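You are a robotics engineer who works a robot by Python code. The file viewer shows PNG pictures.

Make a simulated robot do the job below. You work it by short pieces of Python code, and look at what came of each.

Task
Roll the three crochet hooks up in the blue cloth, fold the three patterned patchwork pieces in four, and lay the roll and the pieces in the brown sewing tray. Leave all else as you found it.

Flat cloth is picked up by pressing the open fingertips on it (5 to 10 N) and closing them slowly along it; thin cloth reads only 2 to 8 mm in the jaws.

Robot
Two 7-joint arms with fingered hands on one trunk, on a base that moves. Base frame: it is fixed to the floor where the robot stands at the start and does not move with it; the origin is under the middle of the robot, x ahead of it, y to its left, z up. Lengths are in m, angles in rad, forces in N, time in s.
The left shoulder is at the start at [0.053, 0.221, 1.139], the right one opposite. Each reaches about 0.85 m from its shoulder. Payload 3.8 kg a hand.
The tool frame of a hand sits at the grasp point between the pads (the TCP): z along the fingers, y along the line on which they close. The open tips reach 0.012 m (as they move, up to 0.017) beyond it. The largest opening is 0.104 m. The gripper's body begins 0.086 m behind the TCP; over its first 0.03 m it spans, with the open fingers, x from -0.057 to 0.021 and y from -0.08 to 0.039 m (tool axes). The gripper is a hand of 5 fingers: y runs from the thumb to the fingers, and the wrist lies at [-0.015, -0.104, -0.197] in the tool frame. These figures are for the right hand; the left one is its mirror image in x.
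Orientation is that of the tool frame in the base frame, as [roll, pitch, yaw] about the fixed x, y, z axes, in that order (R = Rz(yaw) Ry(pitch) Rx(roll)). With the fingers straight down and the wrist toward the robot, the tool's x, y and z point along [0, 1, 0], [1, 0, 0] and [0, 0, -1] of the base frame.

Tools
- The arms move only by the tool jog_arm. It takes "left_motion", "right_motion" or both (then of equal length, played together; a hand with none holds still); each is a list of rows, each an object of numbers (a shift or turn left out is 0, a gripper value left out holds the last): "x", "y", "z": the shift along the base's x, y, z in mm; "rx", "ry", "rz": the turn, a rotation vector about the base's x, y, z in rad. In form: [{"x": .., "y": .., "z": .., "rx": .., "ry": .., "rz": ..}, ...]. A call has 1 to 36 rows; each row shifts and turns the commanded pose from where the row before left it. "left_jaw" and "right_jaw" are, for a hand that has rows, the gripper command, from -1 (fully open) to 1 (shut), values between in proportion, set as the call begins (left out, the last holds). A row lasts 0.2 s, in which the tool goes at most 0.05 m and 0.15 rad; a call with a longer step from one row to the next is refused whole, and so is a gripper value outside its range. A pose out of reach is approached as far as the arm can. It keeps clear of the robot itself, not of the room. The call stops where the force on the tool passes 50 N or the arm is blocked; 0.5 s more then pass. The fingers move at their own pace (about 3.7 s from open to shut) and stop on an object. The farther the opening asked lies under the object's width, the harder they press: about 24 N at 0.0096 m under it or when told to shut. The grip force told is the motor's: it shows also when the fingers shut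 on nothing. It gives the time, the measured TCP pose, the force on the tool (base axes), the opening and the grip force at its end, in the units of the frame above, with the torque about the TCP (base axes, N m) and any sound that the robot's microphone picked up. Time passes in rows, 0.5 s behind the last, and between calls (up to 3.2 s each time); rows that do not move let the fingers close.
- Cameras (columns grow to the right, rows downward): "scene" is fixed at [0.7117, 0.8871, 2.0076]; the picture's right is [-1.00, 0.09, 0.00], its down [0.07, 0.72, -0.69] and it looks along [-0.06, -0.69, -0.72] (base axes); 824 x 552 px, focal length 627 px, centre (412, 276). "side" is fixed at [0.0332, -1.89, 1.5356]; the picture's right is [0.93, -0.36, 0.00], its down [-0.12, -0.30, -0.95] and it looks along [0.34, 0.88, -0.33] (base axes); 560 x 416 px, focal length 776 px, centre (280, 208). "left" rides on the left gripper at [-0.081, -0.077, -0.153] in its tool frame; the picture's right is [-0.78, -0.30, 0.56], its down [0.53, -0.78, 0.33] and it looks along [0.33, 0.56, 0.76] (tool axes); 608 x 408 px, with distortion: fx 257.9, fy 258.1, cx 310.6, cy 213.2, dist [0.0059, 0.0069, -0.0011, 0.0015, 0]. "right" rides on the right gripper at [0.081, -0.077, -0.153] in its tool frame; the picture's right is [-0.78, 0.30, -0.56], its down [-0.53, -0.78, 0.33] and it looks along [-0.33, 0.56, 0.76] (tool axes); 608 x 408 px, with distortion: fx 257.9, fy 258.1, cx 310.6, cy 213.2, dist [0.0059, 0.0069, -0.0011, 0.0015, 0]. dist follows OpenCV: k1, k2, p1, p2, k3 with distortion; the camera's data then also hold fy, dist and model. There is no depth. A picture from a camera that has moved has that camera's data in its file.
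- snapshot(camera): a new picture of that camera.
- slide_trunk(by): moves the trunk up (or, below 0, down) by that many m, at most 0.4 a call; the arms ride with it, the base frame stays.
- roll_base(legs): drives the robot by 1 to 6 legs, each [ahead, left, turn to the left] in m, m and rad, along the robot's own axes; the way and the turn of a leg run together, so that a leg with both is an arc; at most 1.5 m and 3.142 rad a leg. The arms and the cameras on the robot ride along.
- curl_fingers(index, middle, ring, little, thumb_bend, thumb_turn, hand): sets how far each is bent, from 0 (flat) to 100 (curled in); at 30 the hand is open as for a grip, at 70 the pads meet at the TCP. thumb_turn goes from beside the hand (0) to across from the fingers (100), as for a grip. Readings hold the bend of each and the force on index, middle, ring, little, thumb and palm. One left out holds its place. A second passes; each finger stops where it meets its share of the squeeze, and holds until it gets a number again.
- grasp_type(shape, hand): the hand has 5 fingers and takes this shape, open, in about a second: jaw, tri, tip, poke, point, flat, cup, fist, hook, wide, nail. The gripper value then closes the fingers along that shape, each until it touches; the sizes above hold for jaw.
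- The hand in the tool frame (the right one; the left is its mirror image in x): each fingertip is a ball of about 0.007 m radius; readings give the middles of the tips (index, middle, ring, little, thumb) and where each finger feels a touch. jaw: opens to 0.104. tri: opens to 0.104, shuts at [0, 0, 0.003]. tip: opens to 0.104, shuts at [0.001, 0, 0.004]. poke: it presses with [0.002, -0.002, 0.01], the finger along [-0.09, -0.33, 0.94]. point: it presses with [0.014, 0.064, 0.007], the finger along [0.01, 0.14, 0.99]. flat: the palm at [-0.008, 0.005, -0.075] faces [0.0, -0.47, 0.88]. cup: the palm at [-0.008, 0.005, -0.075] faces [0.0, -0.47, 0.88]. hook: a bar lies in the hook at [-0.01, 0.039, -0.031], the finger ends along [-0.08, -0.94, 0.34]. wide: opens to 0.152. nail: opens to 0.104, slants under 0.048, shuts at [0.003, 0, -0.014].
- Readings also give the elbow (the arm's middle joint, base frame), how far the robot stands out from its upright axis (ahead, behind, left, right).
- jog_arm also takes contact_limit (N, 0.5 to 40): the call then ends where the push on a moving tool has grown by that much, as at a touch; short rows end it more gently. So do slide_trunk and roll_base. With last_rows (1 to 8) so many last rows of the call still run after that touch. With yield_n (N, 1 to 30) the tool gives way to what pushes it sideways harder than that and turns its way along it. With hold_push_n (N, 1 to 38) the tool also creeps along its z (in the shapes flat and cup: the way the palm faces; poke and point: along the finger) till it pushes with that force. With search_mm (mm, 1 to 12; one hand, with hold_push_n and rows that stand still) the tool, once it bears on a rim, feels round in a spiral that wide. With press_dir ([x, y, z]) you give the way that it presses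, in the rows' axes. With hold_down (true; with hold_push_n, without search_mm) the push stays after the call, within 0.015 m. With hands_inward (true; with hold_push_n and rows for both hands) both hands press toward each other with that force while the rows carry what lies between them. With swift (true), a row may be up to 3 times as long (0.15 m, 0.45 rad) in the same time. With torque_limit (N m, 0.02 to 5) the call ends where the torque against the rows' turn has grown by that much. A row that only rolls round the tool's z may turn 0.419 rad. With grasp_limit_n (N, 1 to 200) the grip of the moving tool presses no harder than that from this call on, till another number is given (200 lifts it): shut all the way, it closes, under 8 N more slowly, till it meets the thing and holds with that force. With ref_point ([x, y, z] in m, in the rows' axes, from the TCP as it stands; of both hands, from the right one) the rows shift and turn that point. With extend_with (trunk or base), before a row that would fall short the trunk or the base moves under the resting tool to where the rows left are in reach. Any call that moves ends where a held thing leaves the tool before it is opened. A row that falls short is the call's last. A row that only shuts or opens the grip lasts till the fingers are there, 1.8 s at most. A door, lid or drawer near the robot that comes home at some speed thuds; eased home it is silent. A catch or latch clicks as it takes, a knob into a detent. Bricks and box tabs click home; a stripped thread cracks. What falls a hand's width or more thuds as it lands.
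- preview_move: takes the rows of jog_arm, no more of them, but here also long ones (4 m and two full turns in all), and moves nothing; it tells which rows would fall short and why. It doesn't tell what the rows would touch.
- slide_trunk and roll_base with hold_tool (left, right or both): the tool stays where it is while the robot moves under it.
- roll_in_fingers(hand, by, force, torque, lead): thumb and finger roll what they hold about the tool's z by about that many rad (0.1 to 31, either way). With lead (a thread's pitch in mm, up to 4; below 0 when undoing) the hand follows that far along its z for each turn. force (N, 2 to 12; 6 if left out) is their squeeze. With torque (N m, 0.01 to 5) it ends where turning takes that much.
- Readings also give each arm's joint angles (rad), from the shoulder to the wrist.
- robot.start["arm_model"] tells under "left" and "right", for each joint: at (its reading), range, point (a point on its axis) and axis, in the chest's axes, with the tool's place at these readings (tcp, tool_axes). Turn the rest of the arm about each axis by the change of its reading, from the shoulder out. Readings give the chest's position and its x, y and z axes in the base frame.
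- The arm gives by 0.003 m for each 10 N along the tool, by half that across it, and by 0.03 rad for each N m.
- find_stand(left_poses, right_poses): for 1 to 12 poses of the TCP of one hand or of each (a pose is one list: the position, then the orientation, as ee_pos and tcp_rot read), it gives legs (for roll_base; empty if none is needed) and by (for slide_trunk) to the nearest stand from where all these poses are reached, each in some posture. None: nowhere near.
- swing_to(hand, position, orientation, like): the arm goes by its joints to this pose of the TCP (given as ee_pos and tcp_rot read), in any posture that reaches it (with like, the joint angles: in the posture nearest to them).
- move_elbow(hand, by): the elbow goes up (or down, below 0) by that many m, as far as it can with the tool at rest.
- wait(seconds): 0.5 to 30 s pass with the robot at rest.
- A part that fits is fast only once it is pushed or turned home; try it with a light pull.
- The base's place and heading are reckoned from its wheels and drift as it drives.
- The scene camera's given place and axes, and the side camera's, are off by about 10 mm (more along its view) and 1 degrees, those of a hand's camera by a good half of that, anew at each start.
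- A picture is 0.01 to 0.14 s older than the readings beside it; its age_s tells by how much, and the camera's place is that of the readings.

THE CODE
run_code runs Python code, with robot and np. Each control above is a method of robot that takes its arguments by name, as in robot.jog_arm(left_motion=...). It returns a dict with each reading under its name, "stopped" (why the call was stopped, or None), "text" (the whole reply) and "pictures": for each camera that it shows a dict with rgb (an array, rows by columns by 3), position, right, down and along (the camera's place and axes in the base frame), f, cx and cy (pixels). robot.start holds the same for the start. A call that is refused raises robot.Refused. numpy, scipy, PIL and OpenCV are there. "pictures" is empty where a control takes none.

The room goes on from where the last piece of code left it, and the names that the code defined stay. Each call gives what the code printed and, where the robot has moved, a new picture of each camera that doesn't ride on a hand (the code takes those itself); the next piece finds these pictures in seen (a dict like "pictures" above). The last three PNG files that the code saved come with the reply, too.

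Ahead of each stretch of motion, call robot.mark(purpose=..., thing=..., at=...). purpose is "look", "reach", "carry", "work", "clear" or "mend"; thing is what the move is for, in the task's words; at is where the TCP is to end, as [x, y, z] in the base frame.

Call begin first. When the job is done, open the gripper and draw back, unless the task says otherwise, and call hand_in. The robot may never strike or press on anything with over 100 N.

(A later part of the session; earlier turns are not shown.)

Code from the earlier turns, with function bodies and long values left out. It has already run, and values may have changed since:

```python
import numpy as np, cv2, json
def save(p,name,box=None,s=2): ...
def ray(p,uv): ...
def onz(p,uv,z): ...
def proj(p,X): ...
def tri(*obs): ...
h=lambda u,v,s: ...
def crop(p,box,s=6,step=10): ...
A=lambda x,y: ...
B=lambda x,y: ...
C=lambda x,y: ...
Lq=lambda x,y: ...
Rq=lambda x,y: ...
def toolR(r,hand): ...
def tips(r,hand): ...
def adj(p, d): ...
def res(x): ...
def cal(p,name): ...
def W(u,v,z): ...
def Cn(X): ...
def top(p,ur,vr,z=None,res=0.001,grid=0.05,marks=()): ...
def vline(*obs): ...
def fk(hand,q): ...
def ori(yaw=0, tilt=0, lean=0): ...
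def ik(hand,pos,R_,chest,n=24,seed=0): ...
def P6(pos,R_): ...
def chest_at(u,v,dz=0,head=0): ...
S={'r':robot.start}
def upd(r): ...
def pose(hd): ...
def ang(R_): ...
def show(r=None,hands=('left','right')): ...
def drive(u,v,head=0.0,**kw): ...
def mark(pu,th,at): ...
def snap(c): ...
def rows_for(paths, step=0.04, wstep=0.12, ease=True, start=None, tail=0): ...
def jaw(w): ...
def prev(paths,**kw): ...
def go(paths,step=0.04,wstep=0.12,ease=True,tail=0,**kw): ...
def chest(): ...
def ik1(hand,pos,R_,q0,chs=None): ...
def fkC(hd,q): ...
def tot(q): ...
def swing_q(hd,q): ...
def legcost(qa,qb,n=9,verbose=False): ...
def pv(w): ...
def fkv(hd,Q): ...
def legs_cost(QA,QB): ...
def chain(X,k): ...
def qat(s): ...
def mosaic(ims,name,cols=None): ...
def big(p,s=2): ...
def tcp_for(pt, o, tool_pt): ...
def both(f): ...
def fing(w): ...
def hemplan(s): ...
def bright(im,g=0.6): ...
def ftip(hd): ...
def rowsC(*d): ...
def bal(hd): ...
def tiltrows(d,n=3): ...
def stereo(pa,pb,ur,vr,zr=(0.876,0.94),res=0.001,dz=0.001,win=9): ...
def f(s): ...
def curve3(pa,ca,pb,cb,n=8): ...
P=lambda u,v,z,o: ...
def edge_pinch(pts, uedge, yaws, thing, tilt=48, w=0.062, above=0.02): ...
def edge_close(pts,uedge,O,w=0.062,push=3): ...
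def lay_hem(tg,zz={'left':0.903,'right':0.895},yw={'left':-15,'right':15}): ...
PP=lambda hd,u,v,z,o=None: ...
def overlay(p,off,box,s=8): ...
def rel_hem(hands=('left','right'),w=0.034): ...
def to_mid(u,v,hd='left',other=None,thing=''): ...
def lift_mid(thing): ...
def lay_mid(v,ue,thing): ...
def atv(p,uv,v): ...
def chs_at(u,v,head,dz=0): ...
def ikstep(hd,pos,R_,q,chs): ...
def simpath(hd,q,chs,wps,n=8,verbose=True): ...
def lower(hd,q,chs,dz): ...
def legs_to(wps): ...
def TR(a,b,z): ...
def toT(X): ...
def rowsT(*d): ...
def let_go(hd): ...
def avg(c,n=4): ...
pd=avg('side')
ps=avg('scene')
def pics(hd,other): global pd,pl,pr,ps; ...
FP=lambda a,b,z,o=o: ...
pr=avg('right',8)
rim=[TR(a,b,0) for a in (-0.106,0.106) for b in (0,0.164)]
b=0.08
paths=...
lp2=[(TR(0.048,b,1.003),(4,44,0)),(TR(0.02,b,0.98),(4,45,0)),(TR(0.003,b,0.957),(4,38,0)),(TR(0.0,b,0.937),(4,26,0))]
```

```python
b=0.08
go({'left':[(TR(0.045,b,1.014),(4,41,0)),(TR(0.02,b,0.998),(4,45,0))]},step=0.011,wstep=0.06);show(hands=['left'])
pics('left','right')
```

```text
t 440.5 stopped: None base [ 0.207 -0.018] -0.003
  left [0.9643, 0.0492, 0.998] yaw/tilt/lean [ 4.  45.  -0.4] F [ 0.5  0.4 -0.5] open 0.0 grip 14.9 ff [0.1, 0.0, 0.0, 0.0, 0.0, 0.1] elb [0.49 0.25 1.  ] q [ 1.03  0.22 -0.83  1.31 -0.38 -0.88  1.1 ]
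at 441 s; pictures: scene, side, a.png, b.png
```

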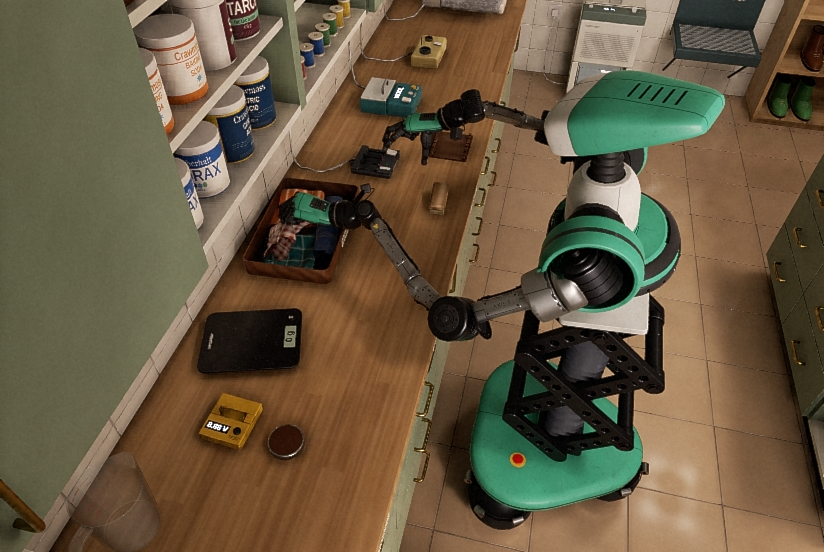

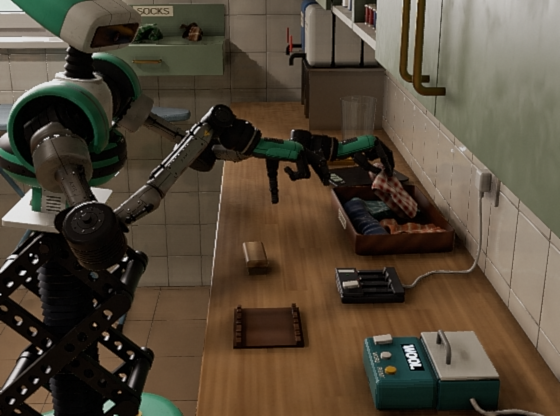

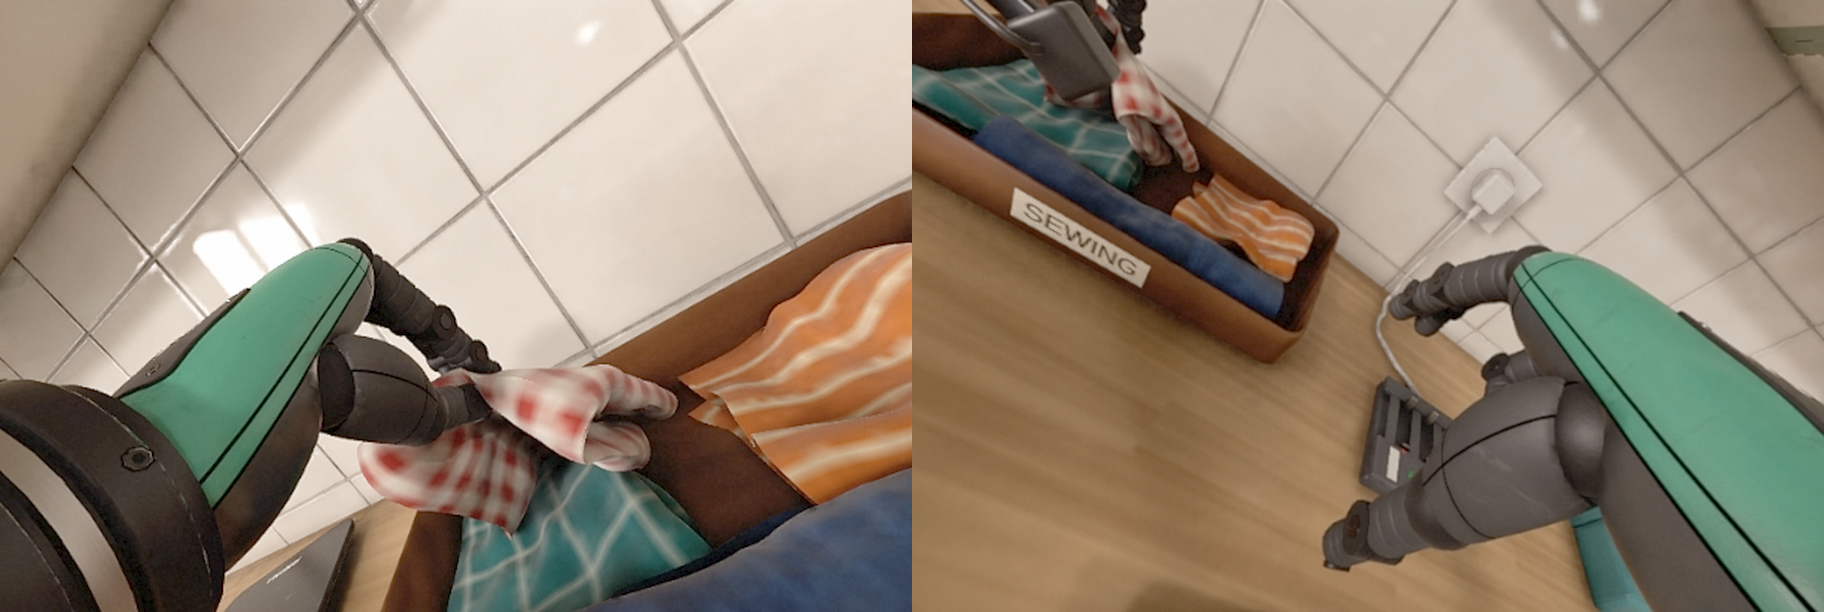

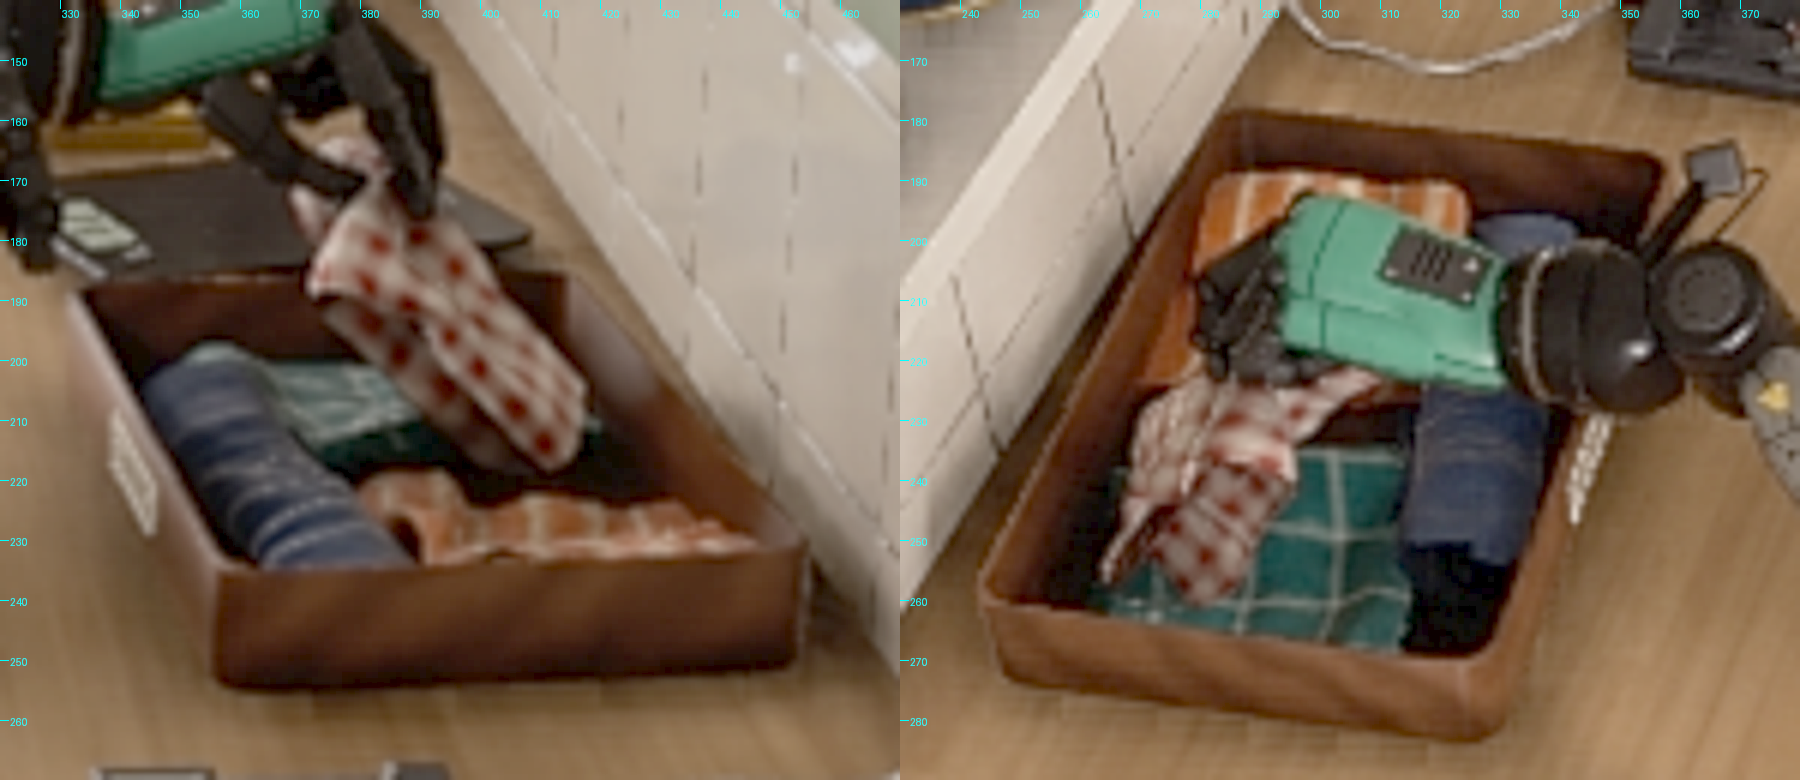

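```python
go({'left':[(TR(-0.003,b,0.982),(4,45,0)),(TR(-0.018,b,0.962),(4,41,0)),(TR(-0.018,b,0.945),(4,32,0))]},step=0.011,wstep=0.06);show(hands=['left'])
pics('left','right')
```

```text
t 442.8 stopped: None base [ 0.207 -0.018] -0.003
  left [0.9267, 0.046, 0.9448] yaw/tilt/lean [ 3.9 32.1  0.1] F [ 0.3  0.2 -0.5] open 0.0 grip 15.3 ff [0.1, 0.1, 0.0, 0.1, 0.1, 0.0] elb [0.48 0.25 0.98] q [ 0.97  0.24 -0.81  1.4  -0.17 -1.03  0.95]
at 443 s; pictures: scene, side, a.png, b.png
```

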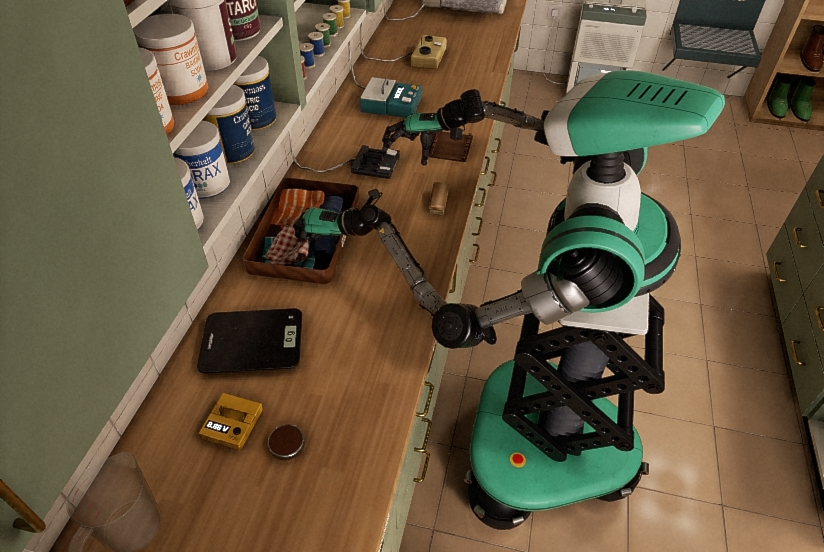

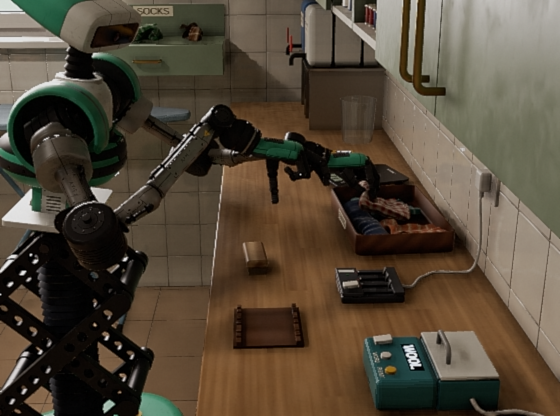

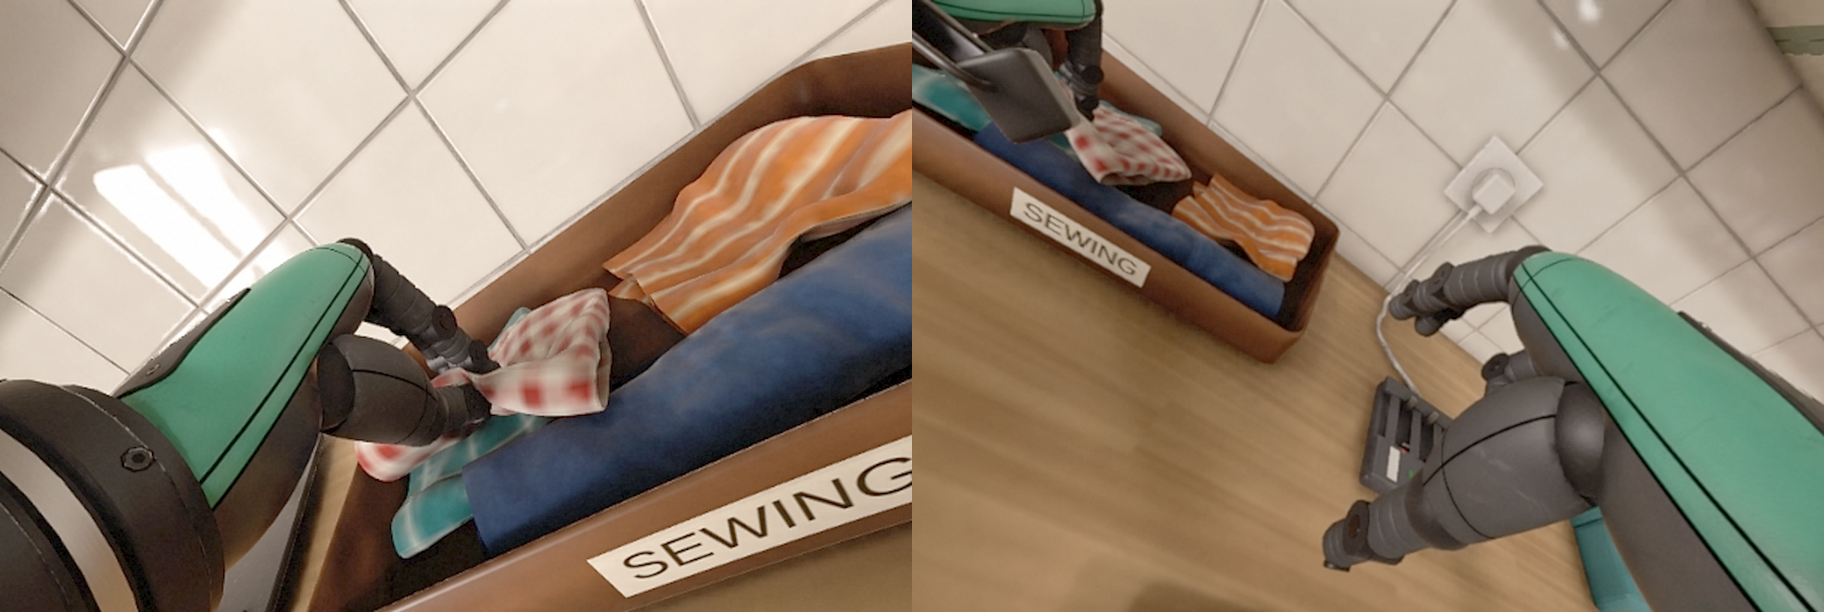

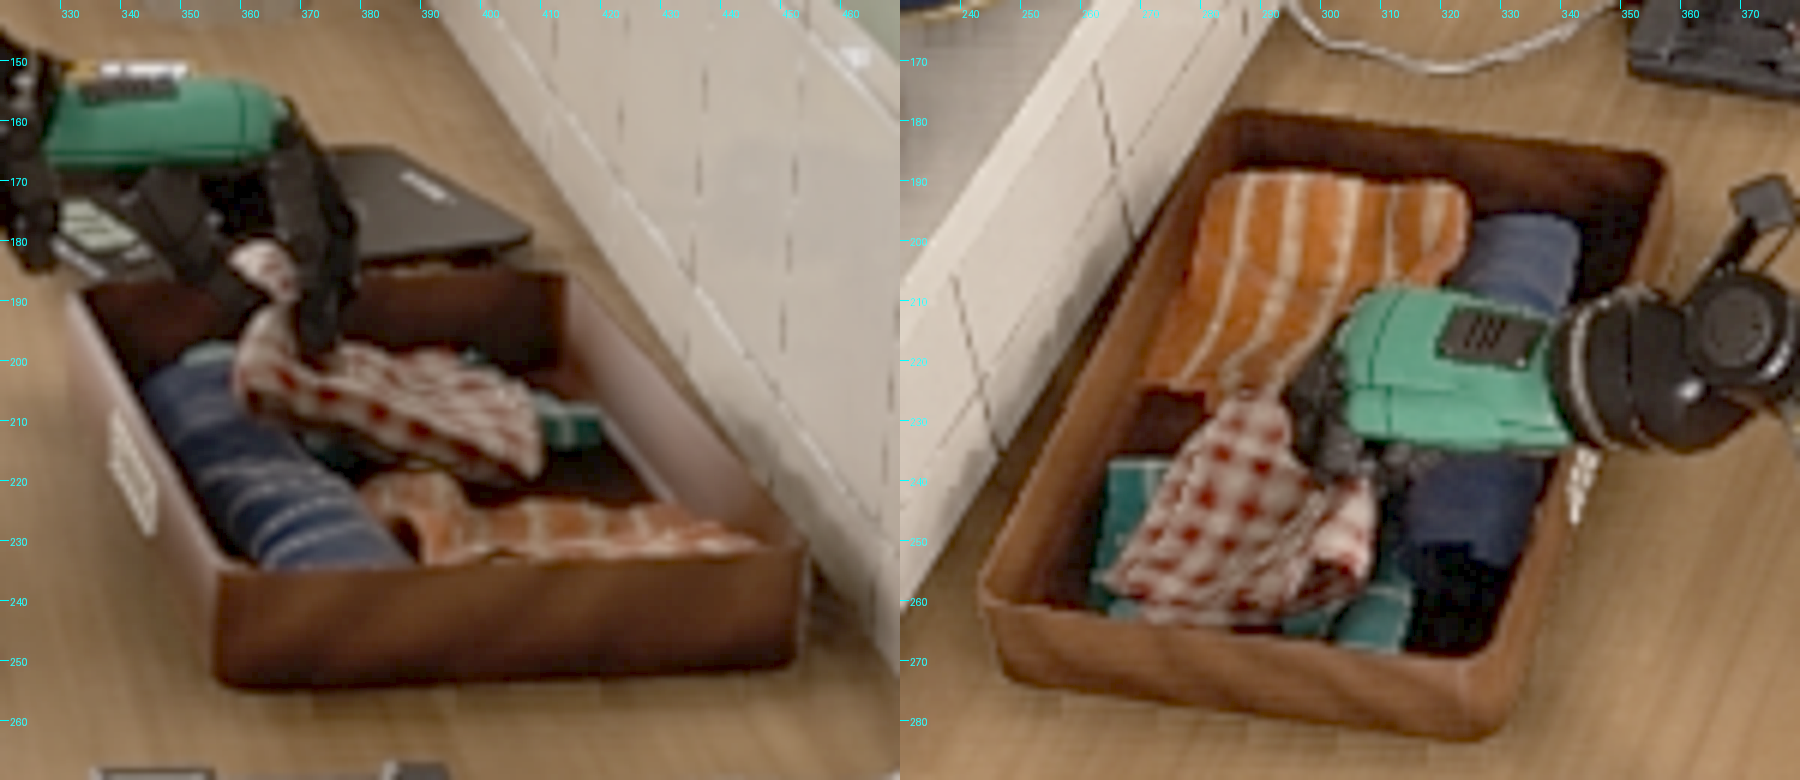

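```python
go({'left':[(TR(-0.008,b,0.933),(7,28,0)),(TR(0.008,b,0.924),(9,24,0))]},step=0.008,wstep=0.05);show(hands=['left'])
pics('left','right')
bright(crop(avg('scene',8),(240,200,350,290),11,10),0.5).save('c.png')
```

```text
t 444.3 stopped: None base [ 0.207 -0.018] -0.003
  left [0.9527, 0.0481, 0.9241] yaw/tilt/lean [ 9.1 23.7  0.3] F [-0.1  0.5  0.1] open 0.0 grip 14.6 ff [0.0, 0.0, 0.1, 0.0, 0.1, 0.0] elb [0.51 0.21 1.01] q [ 1.08  0.11 -0.78  1.12 -0.1  -1.07  0.92]
at 444 s; pictures: scene, side, a.png, b.png, c.png
```

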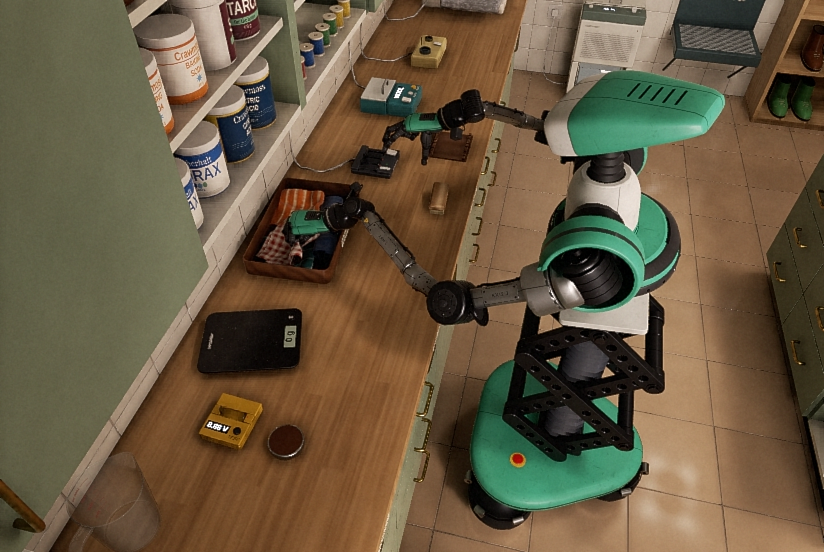

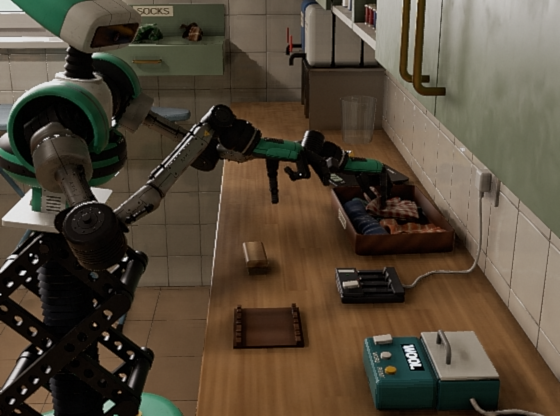

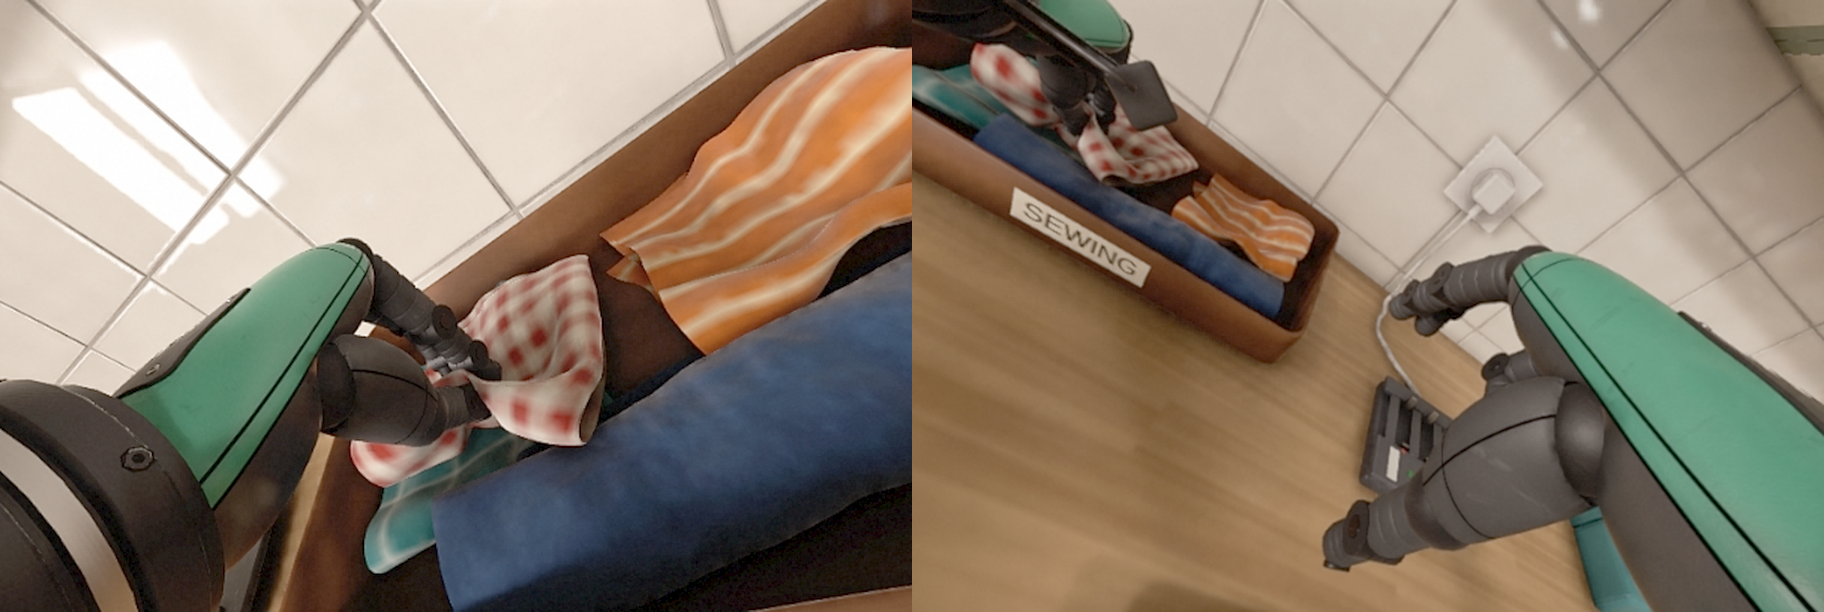

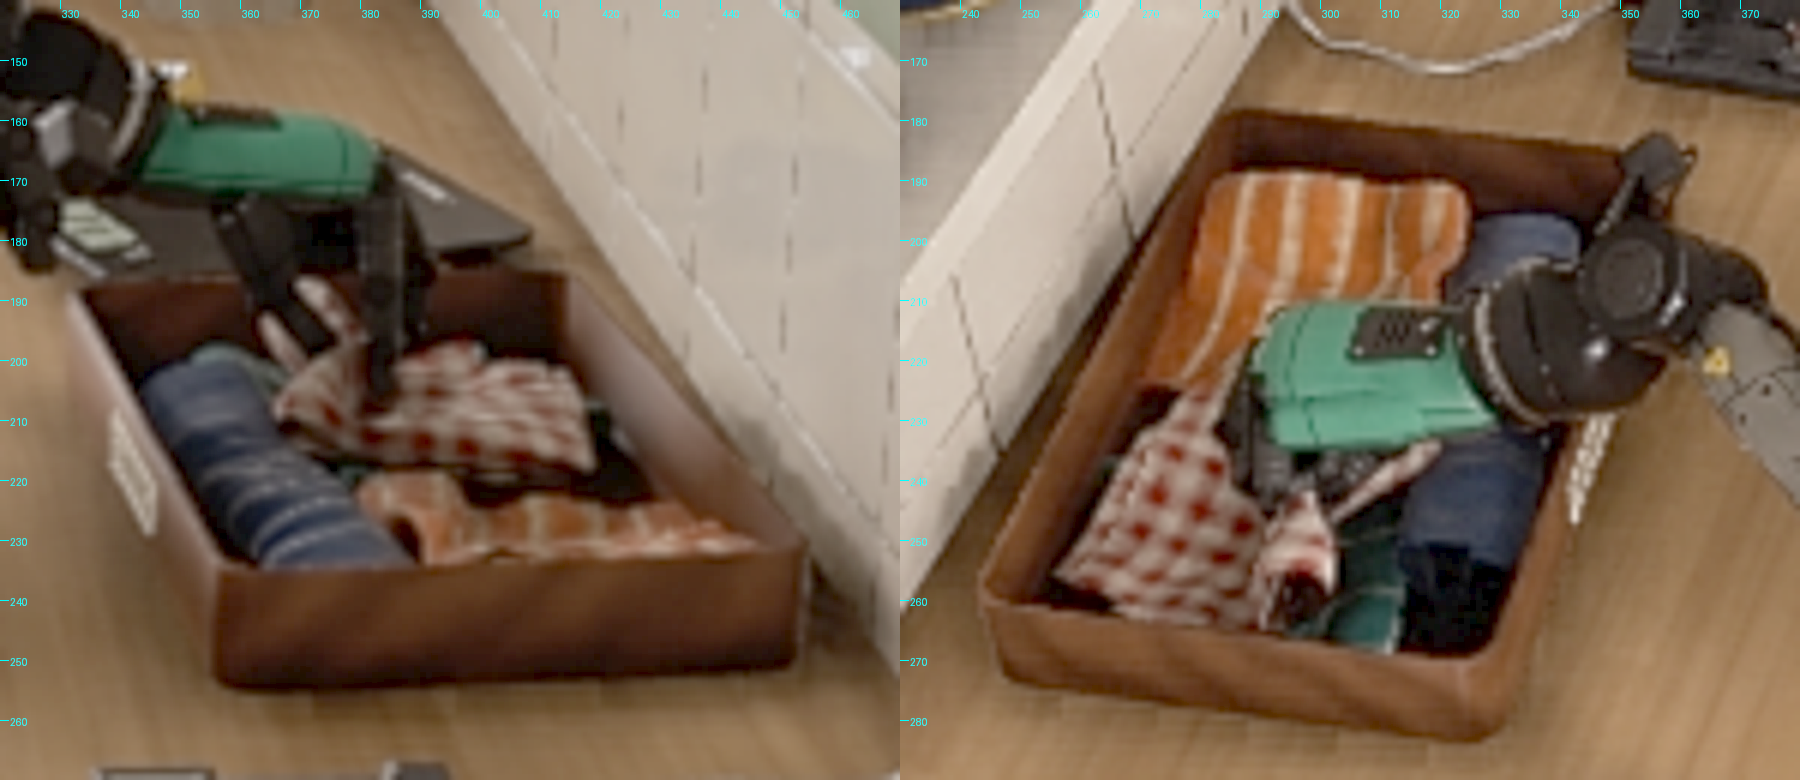

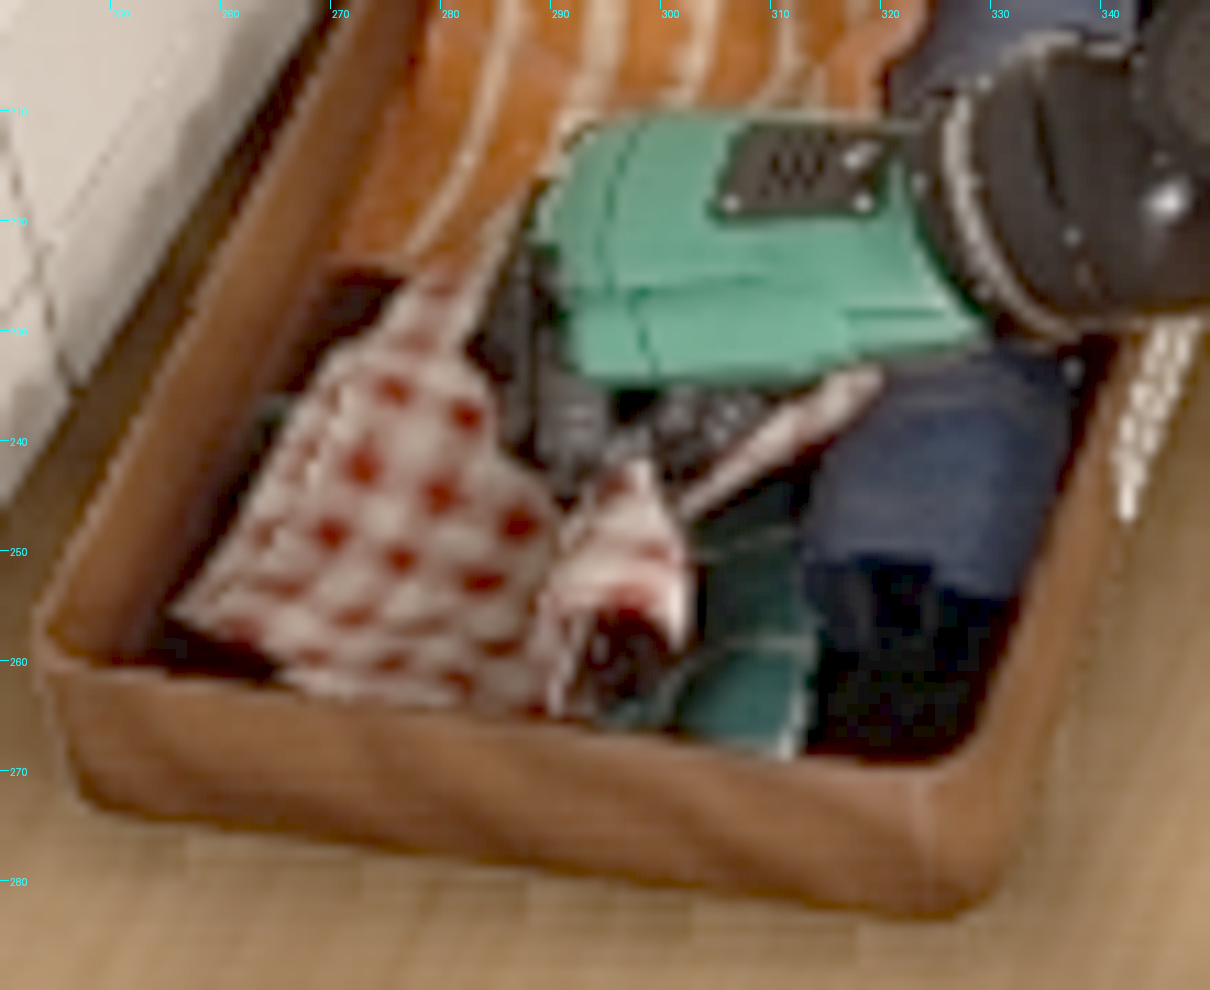

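```python
mark('clear','red checked patchwork piece',TR(-0.004,b,0.98))
upd(robot.jog_arm(left_motion=rowsT((0,0,1),(0,0,2),(0,0,2),(-1,0,2),(-2,0,2),(-2,0,2),(-2,0,2),(-2,0,2),(-2,0,4),(-1,0,9),(0,0,15),(0,0,13)),left_jaw=jaw(0.052)));show(hands=['left'])
pics('left','right')
```

```text
t 447.1 stopped: None base [ 0.207 -0.018] -0.003
  left [0.941, 0.0473, 0.9801] yaw/tilt/lean [ 9.  23.7  0.3] F [ 0.3  0.6 -0.3] open 0.0524 grip 0.0 ff [0.0, 0.0, 0.0, 0.0, 0.0, 0.1] elb [0.51 0.22 1.02] q [ 1.13  0.13 -0.76  1.24 -0.04 -1.2   0.86]
at 447 s; pictures: scene, side, a.png, b.png
```

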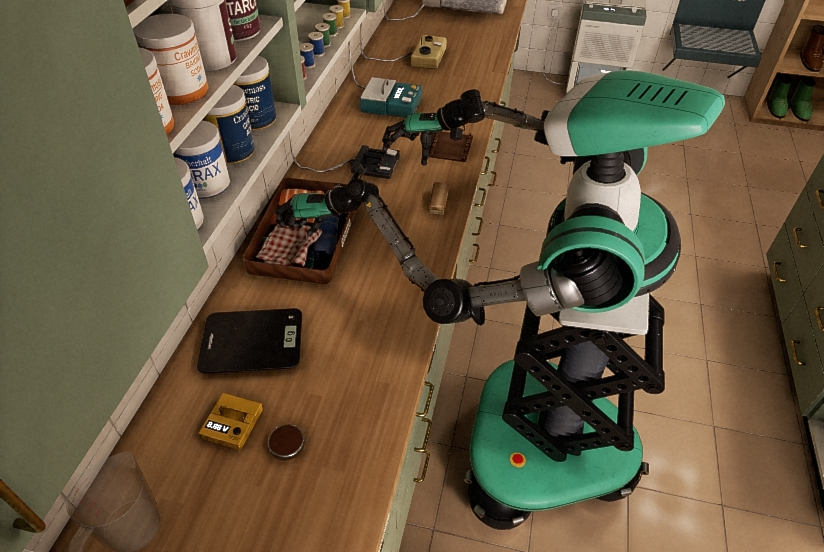

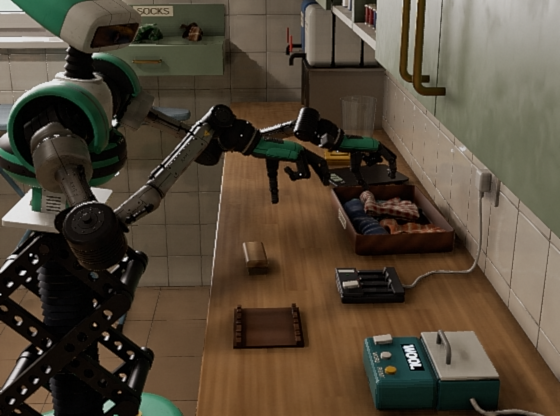

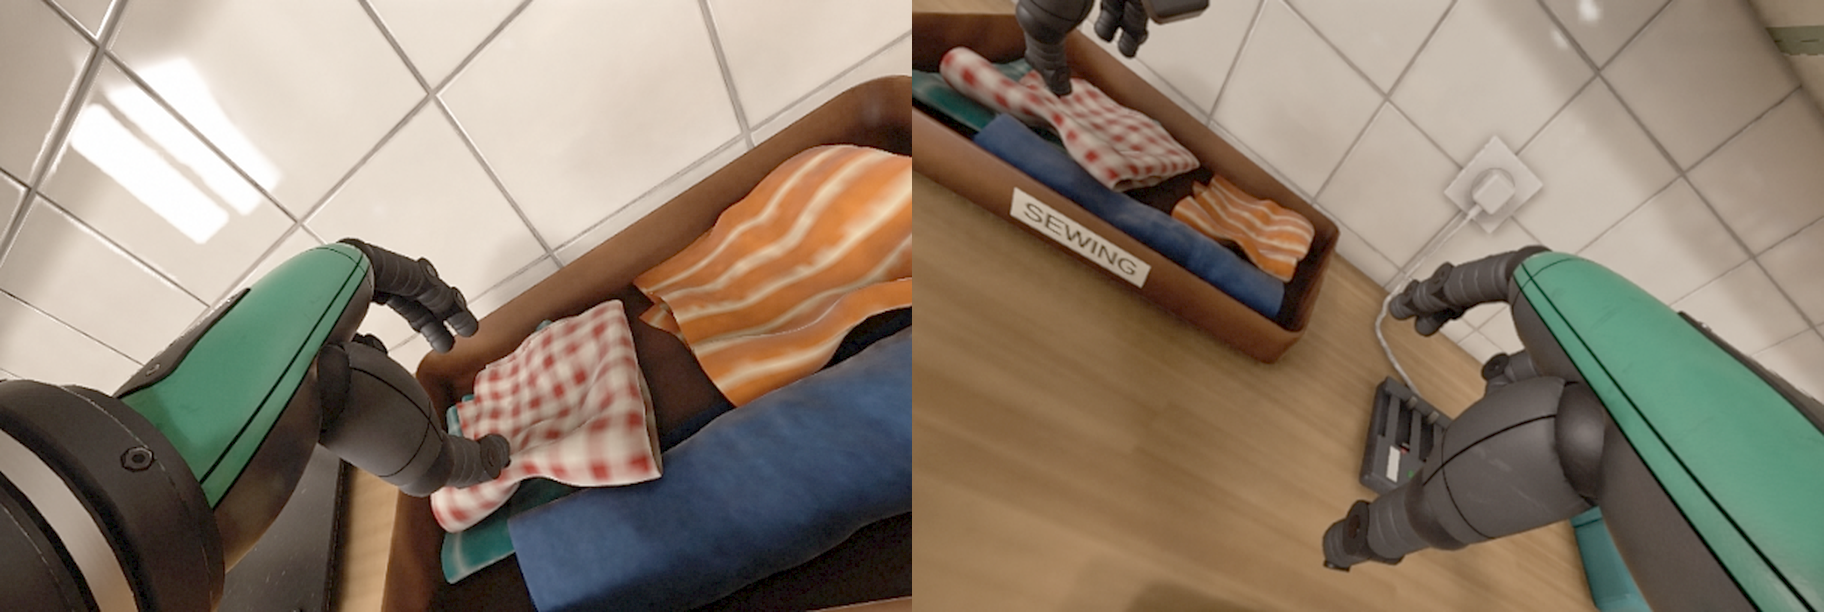

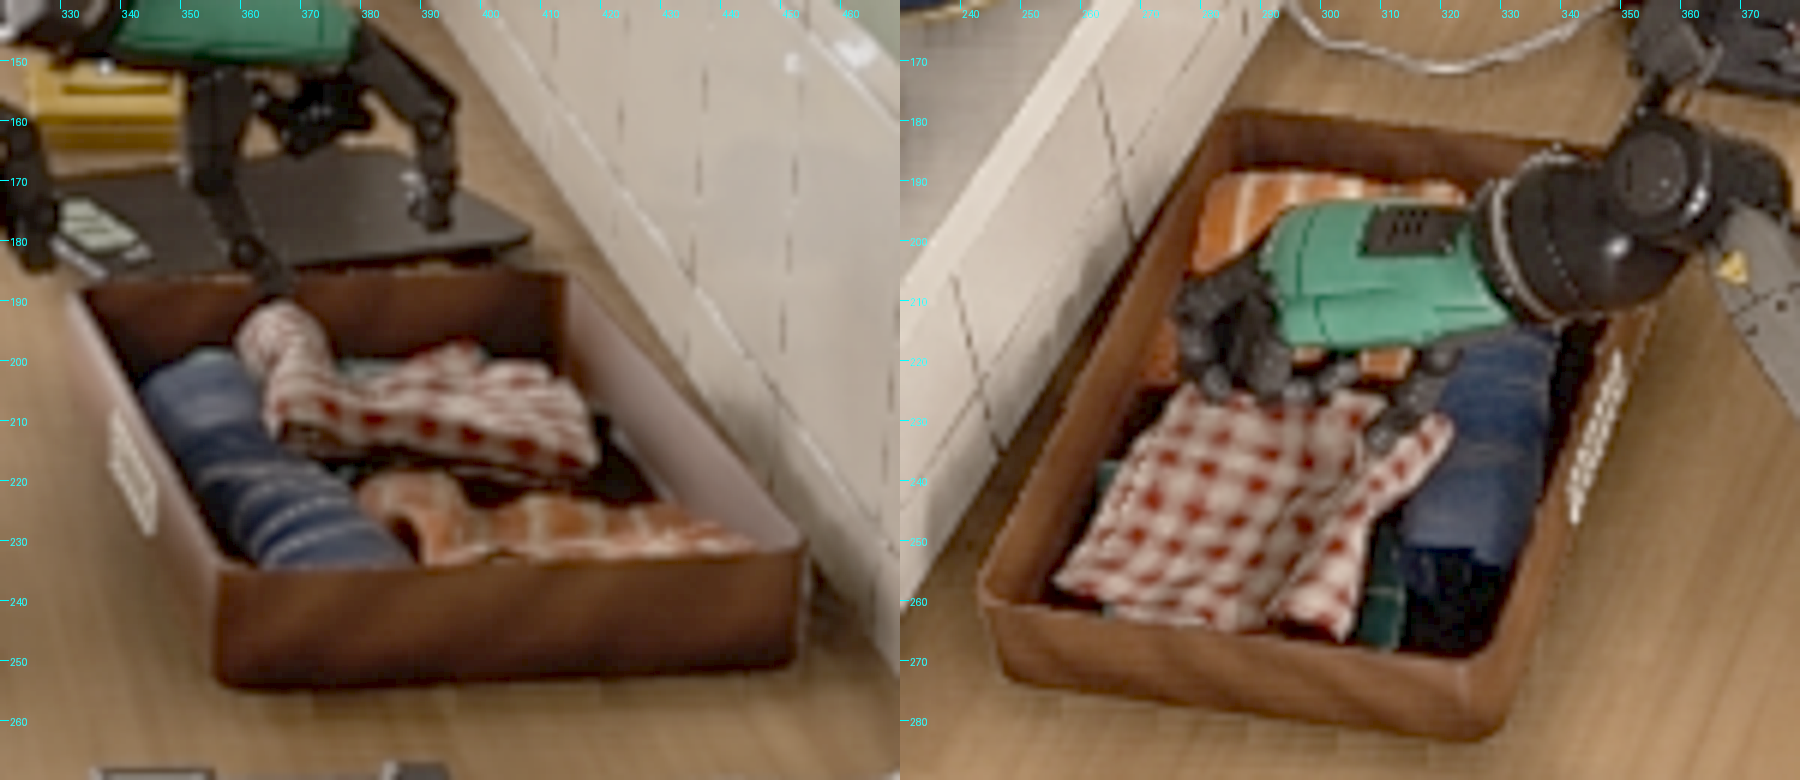

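```python
path=[((0.905,0.075,1.025),(6,23,0)),((0.745,0.2,1.045),(-5,20,0))]
r=prev({'left':path},step=0.035)
if 'every row' in r['text']:
    mark('clear','red checked patchwork piece',path[-1][0])
    go({'left':path},step=0.035,left_jaw=-1);show()
    pics('left','right')
    p0=cal(robot.start['pictures']['scene'],'scene');ps=avg('scene',8)
    mosaic([bright(top(p0,(0.5,1.15),(-0.75,0.8),res=0.001),0.65),bright(top(ps,(0.5,1.15),(-0.75,0.8),res=0.001),0.65)],'c.png',1)
```

```text
10 rows: every row is in reach
left fingertips at the last pose, as now bent (base frame): [[0.796, -0.069, 1.052], [0.803, -0.052, 1.052], [0.756, -0.014, 1.095], [0.758, -0.002, 1.1], [0.742, -0.035, 1.03]]
t 449.6 stopped: None base [ 0.207 -0.018] -0.003
  left [0.7453, 0.2001, 1.0447] yaw/tilt/lean [-5.1 20.2  0. ] F [-0.1  0.2 -0.4] open 0.0964 grip 0.0 ff [0.0, 0.0, 0.0, 0.0, 0.1, 0.0] elb [0.39 0.41 1.  ] q [ 0.66  0.8  -0.27  2.22  0.59 -1.43  0.57]
  right [0.7398, -0.2404, 1.0403] yaw/tilt/lean [ 4.9 19.7  0. ] F [-0.   0.4 -0.1] open 0.0942 grip 0.1 ff [0.0, 0.0, 0.1, 0.0, 0.0, 0.1] elb [ 0.37 -0.47  1.03] q [ 0.72  0.97 -0.38  2.24  0.67 -1.34  0.7 ]
at 465 s; pictures: scene, side, a.png, b.png, c.png
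```

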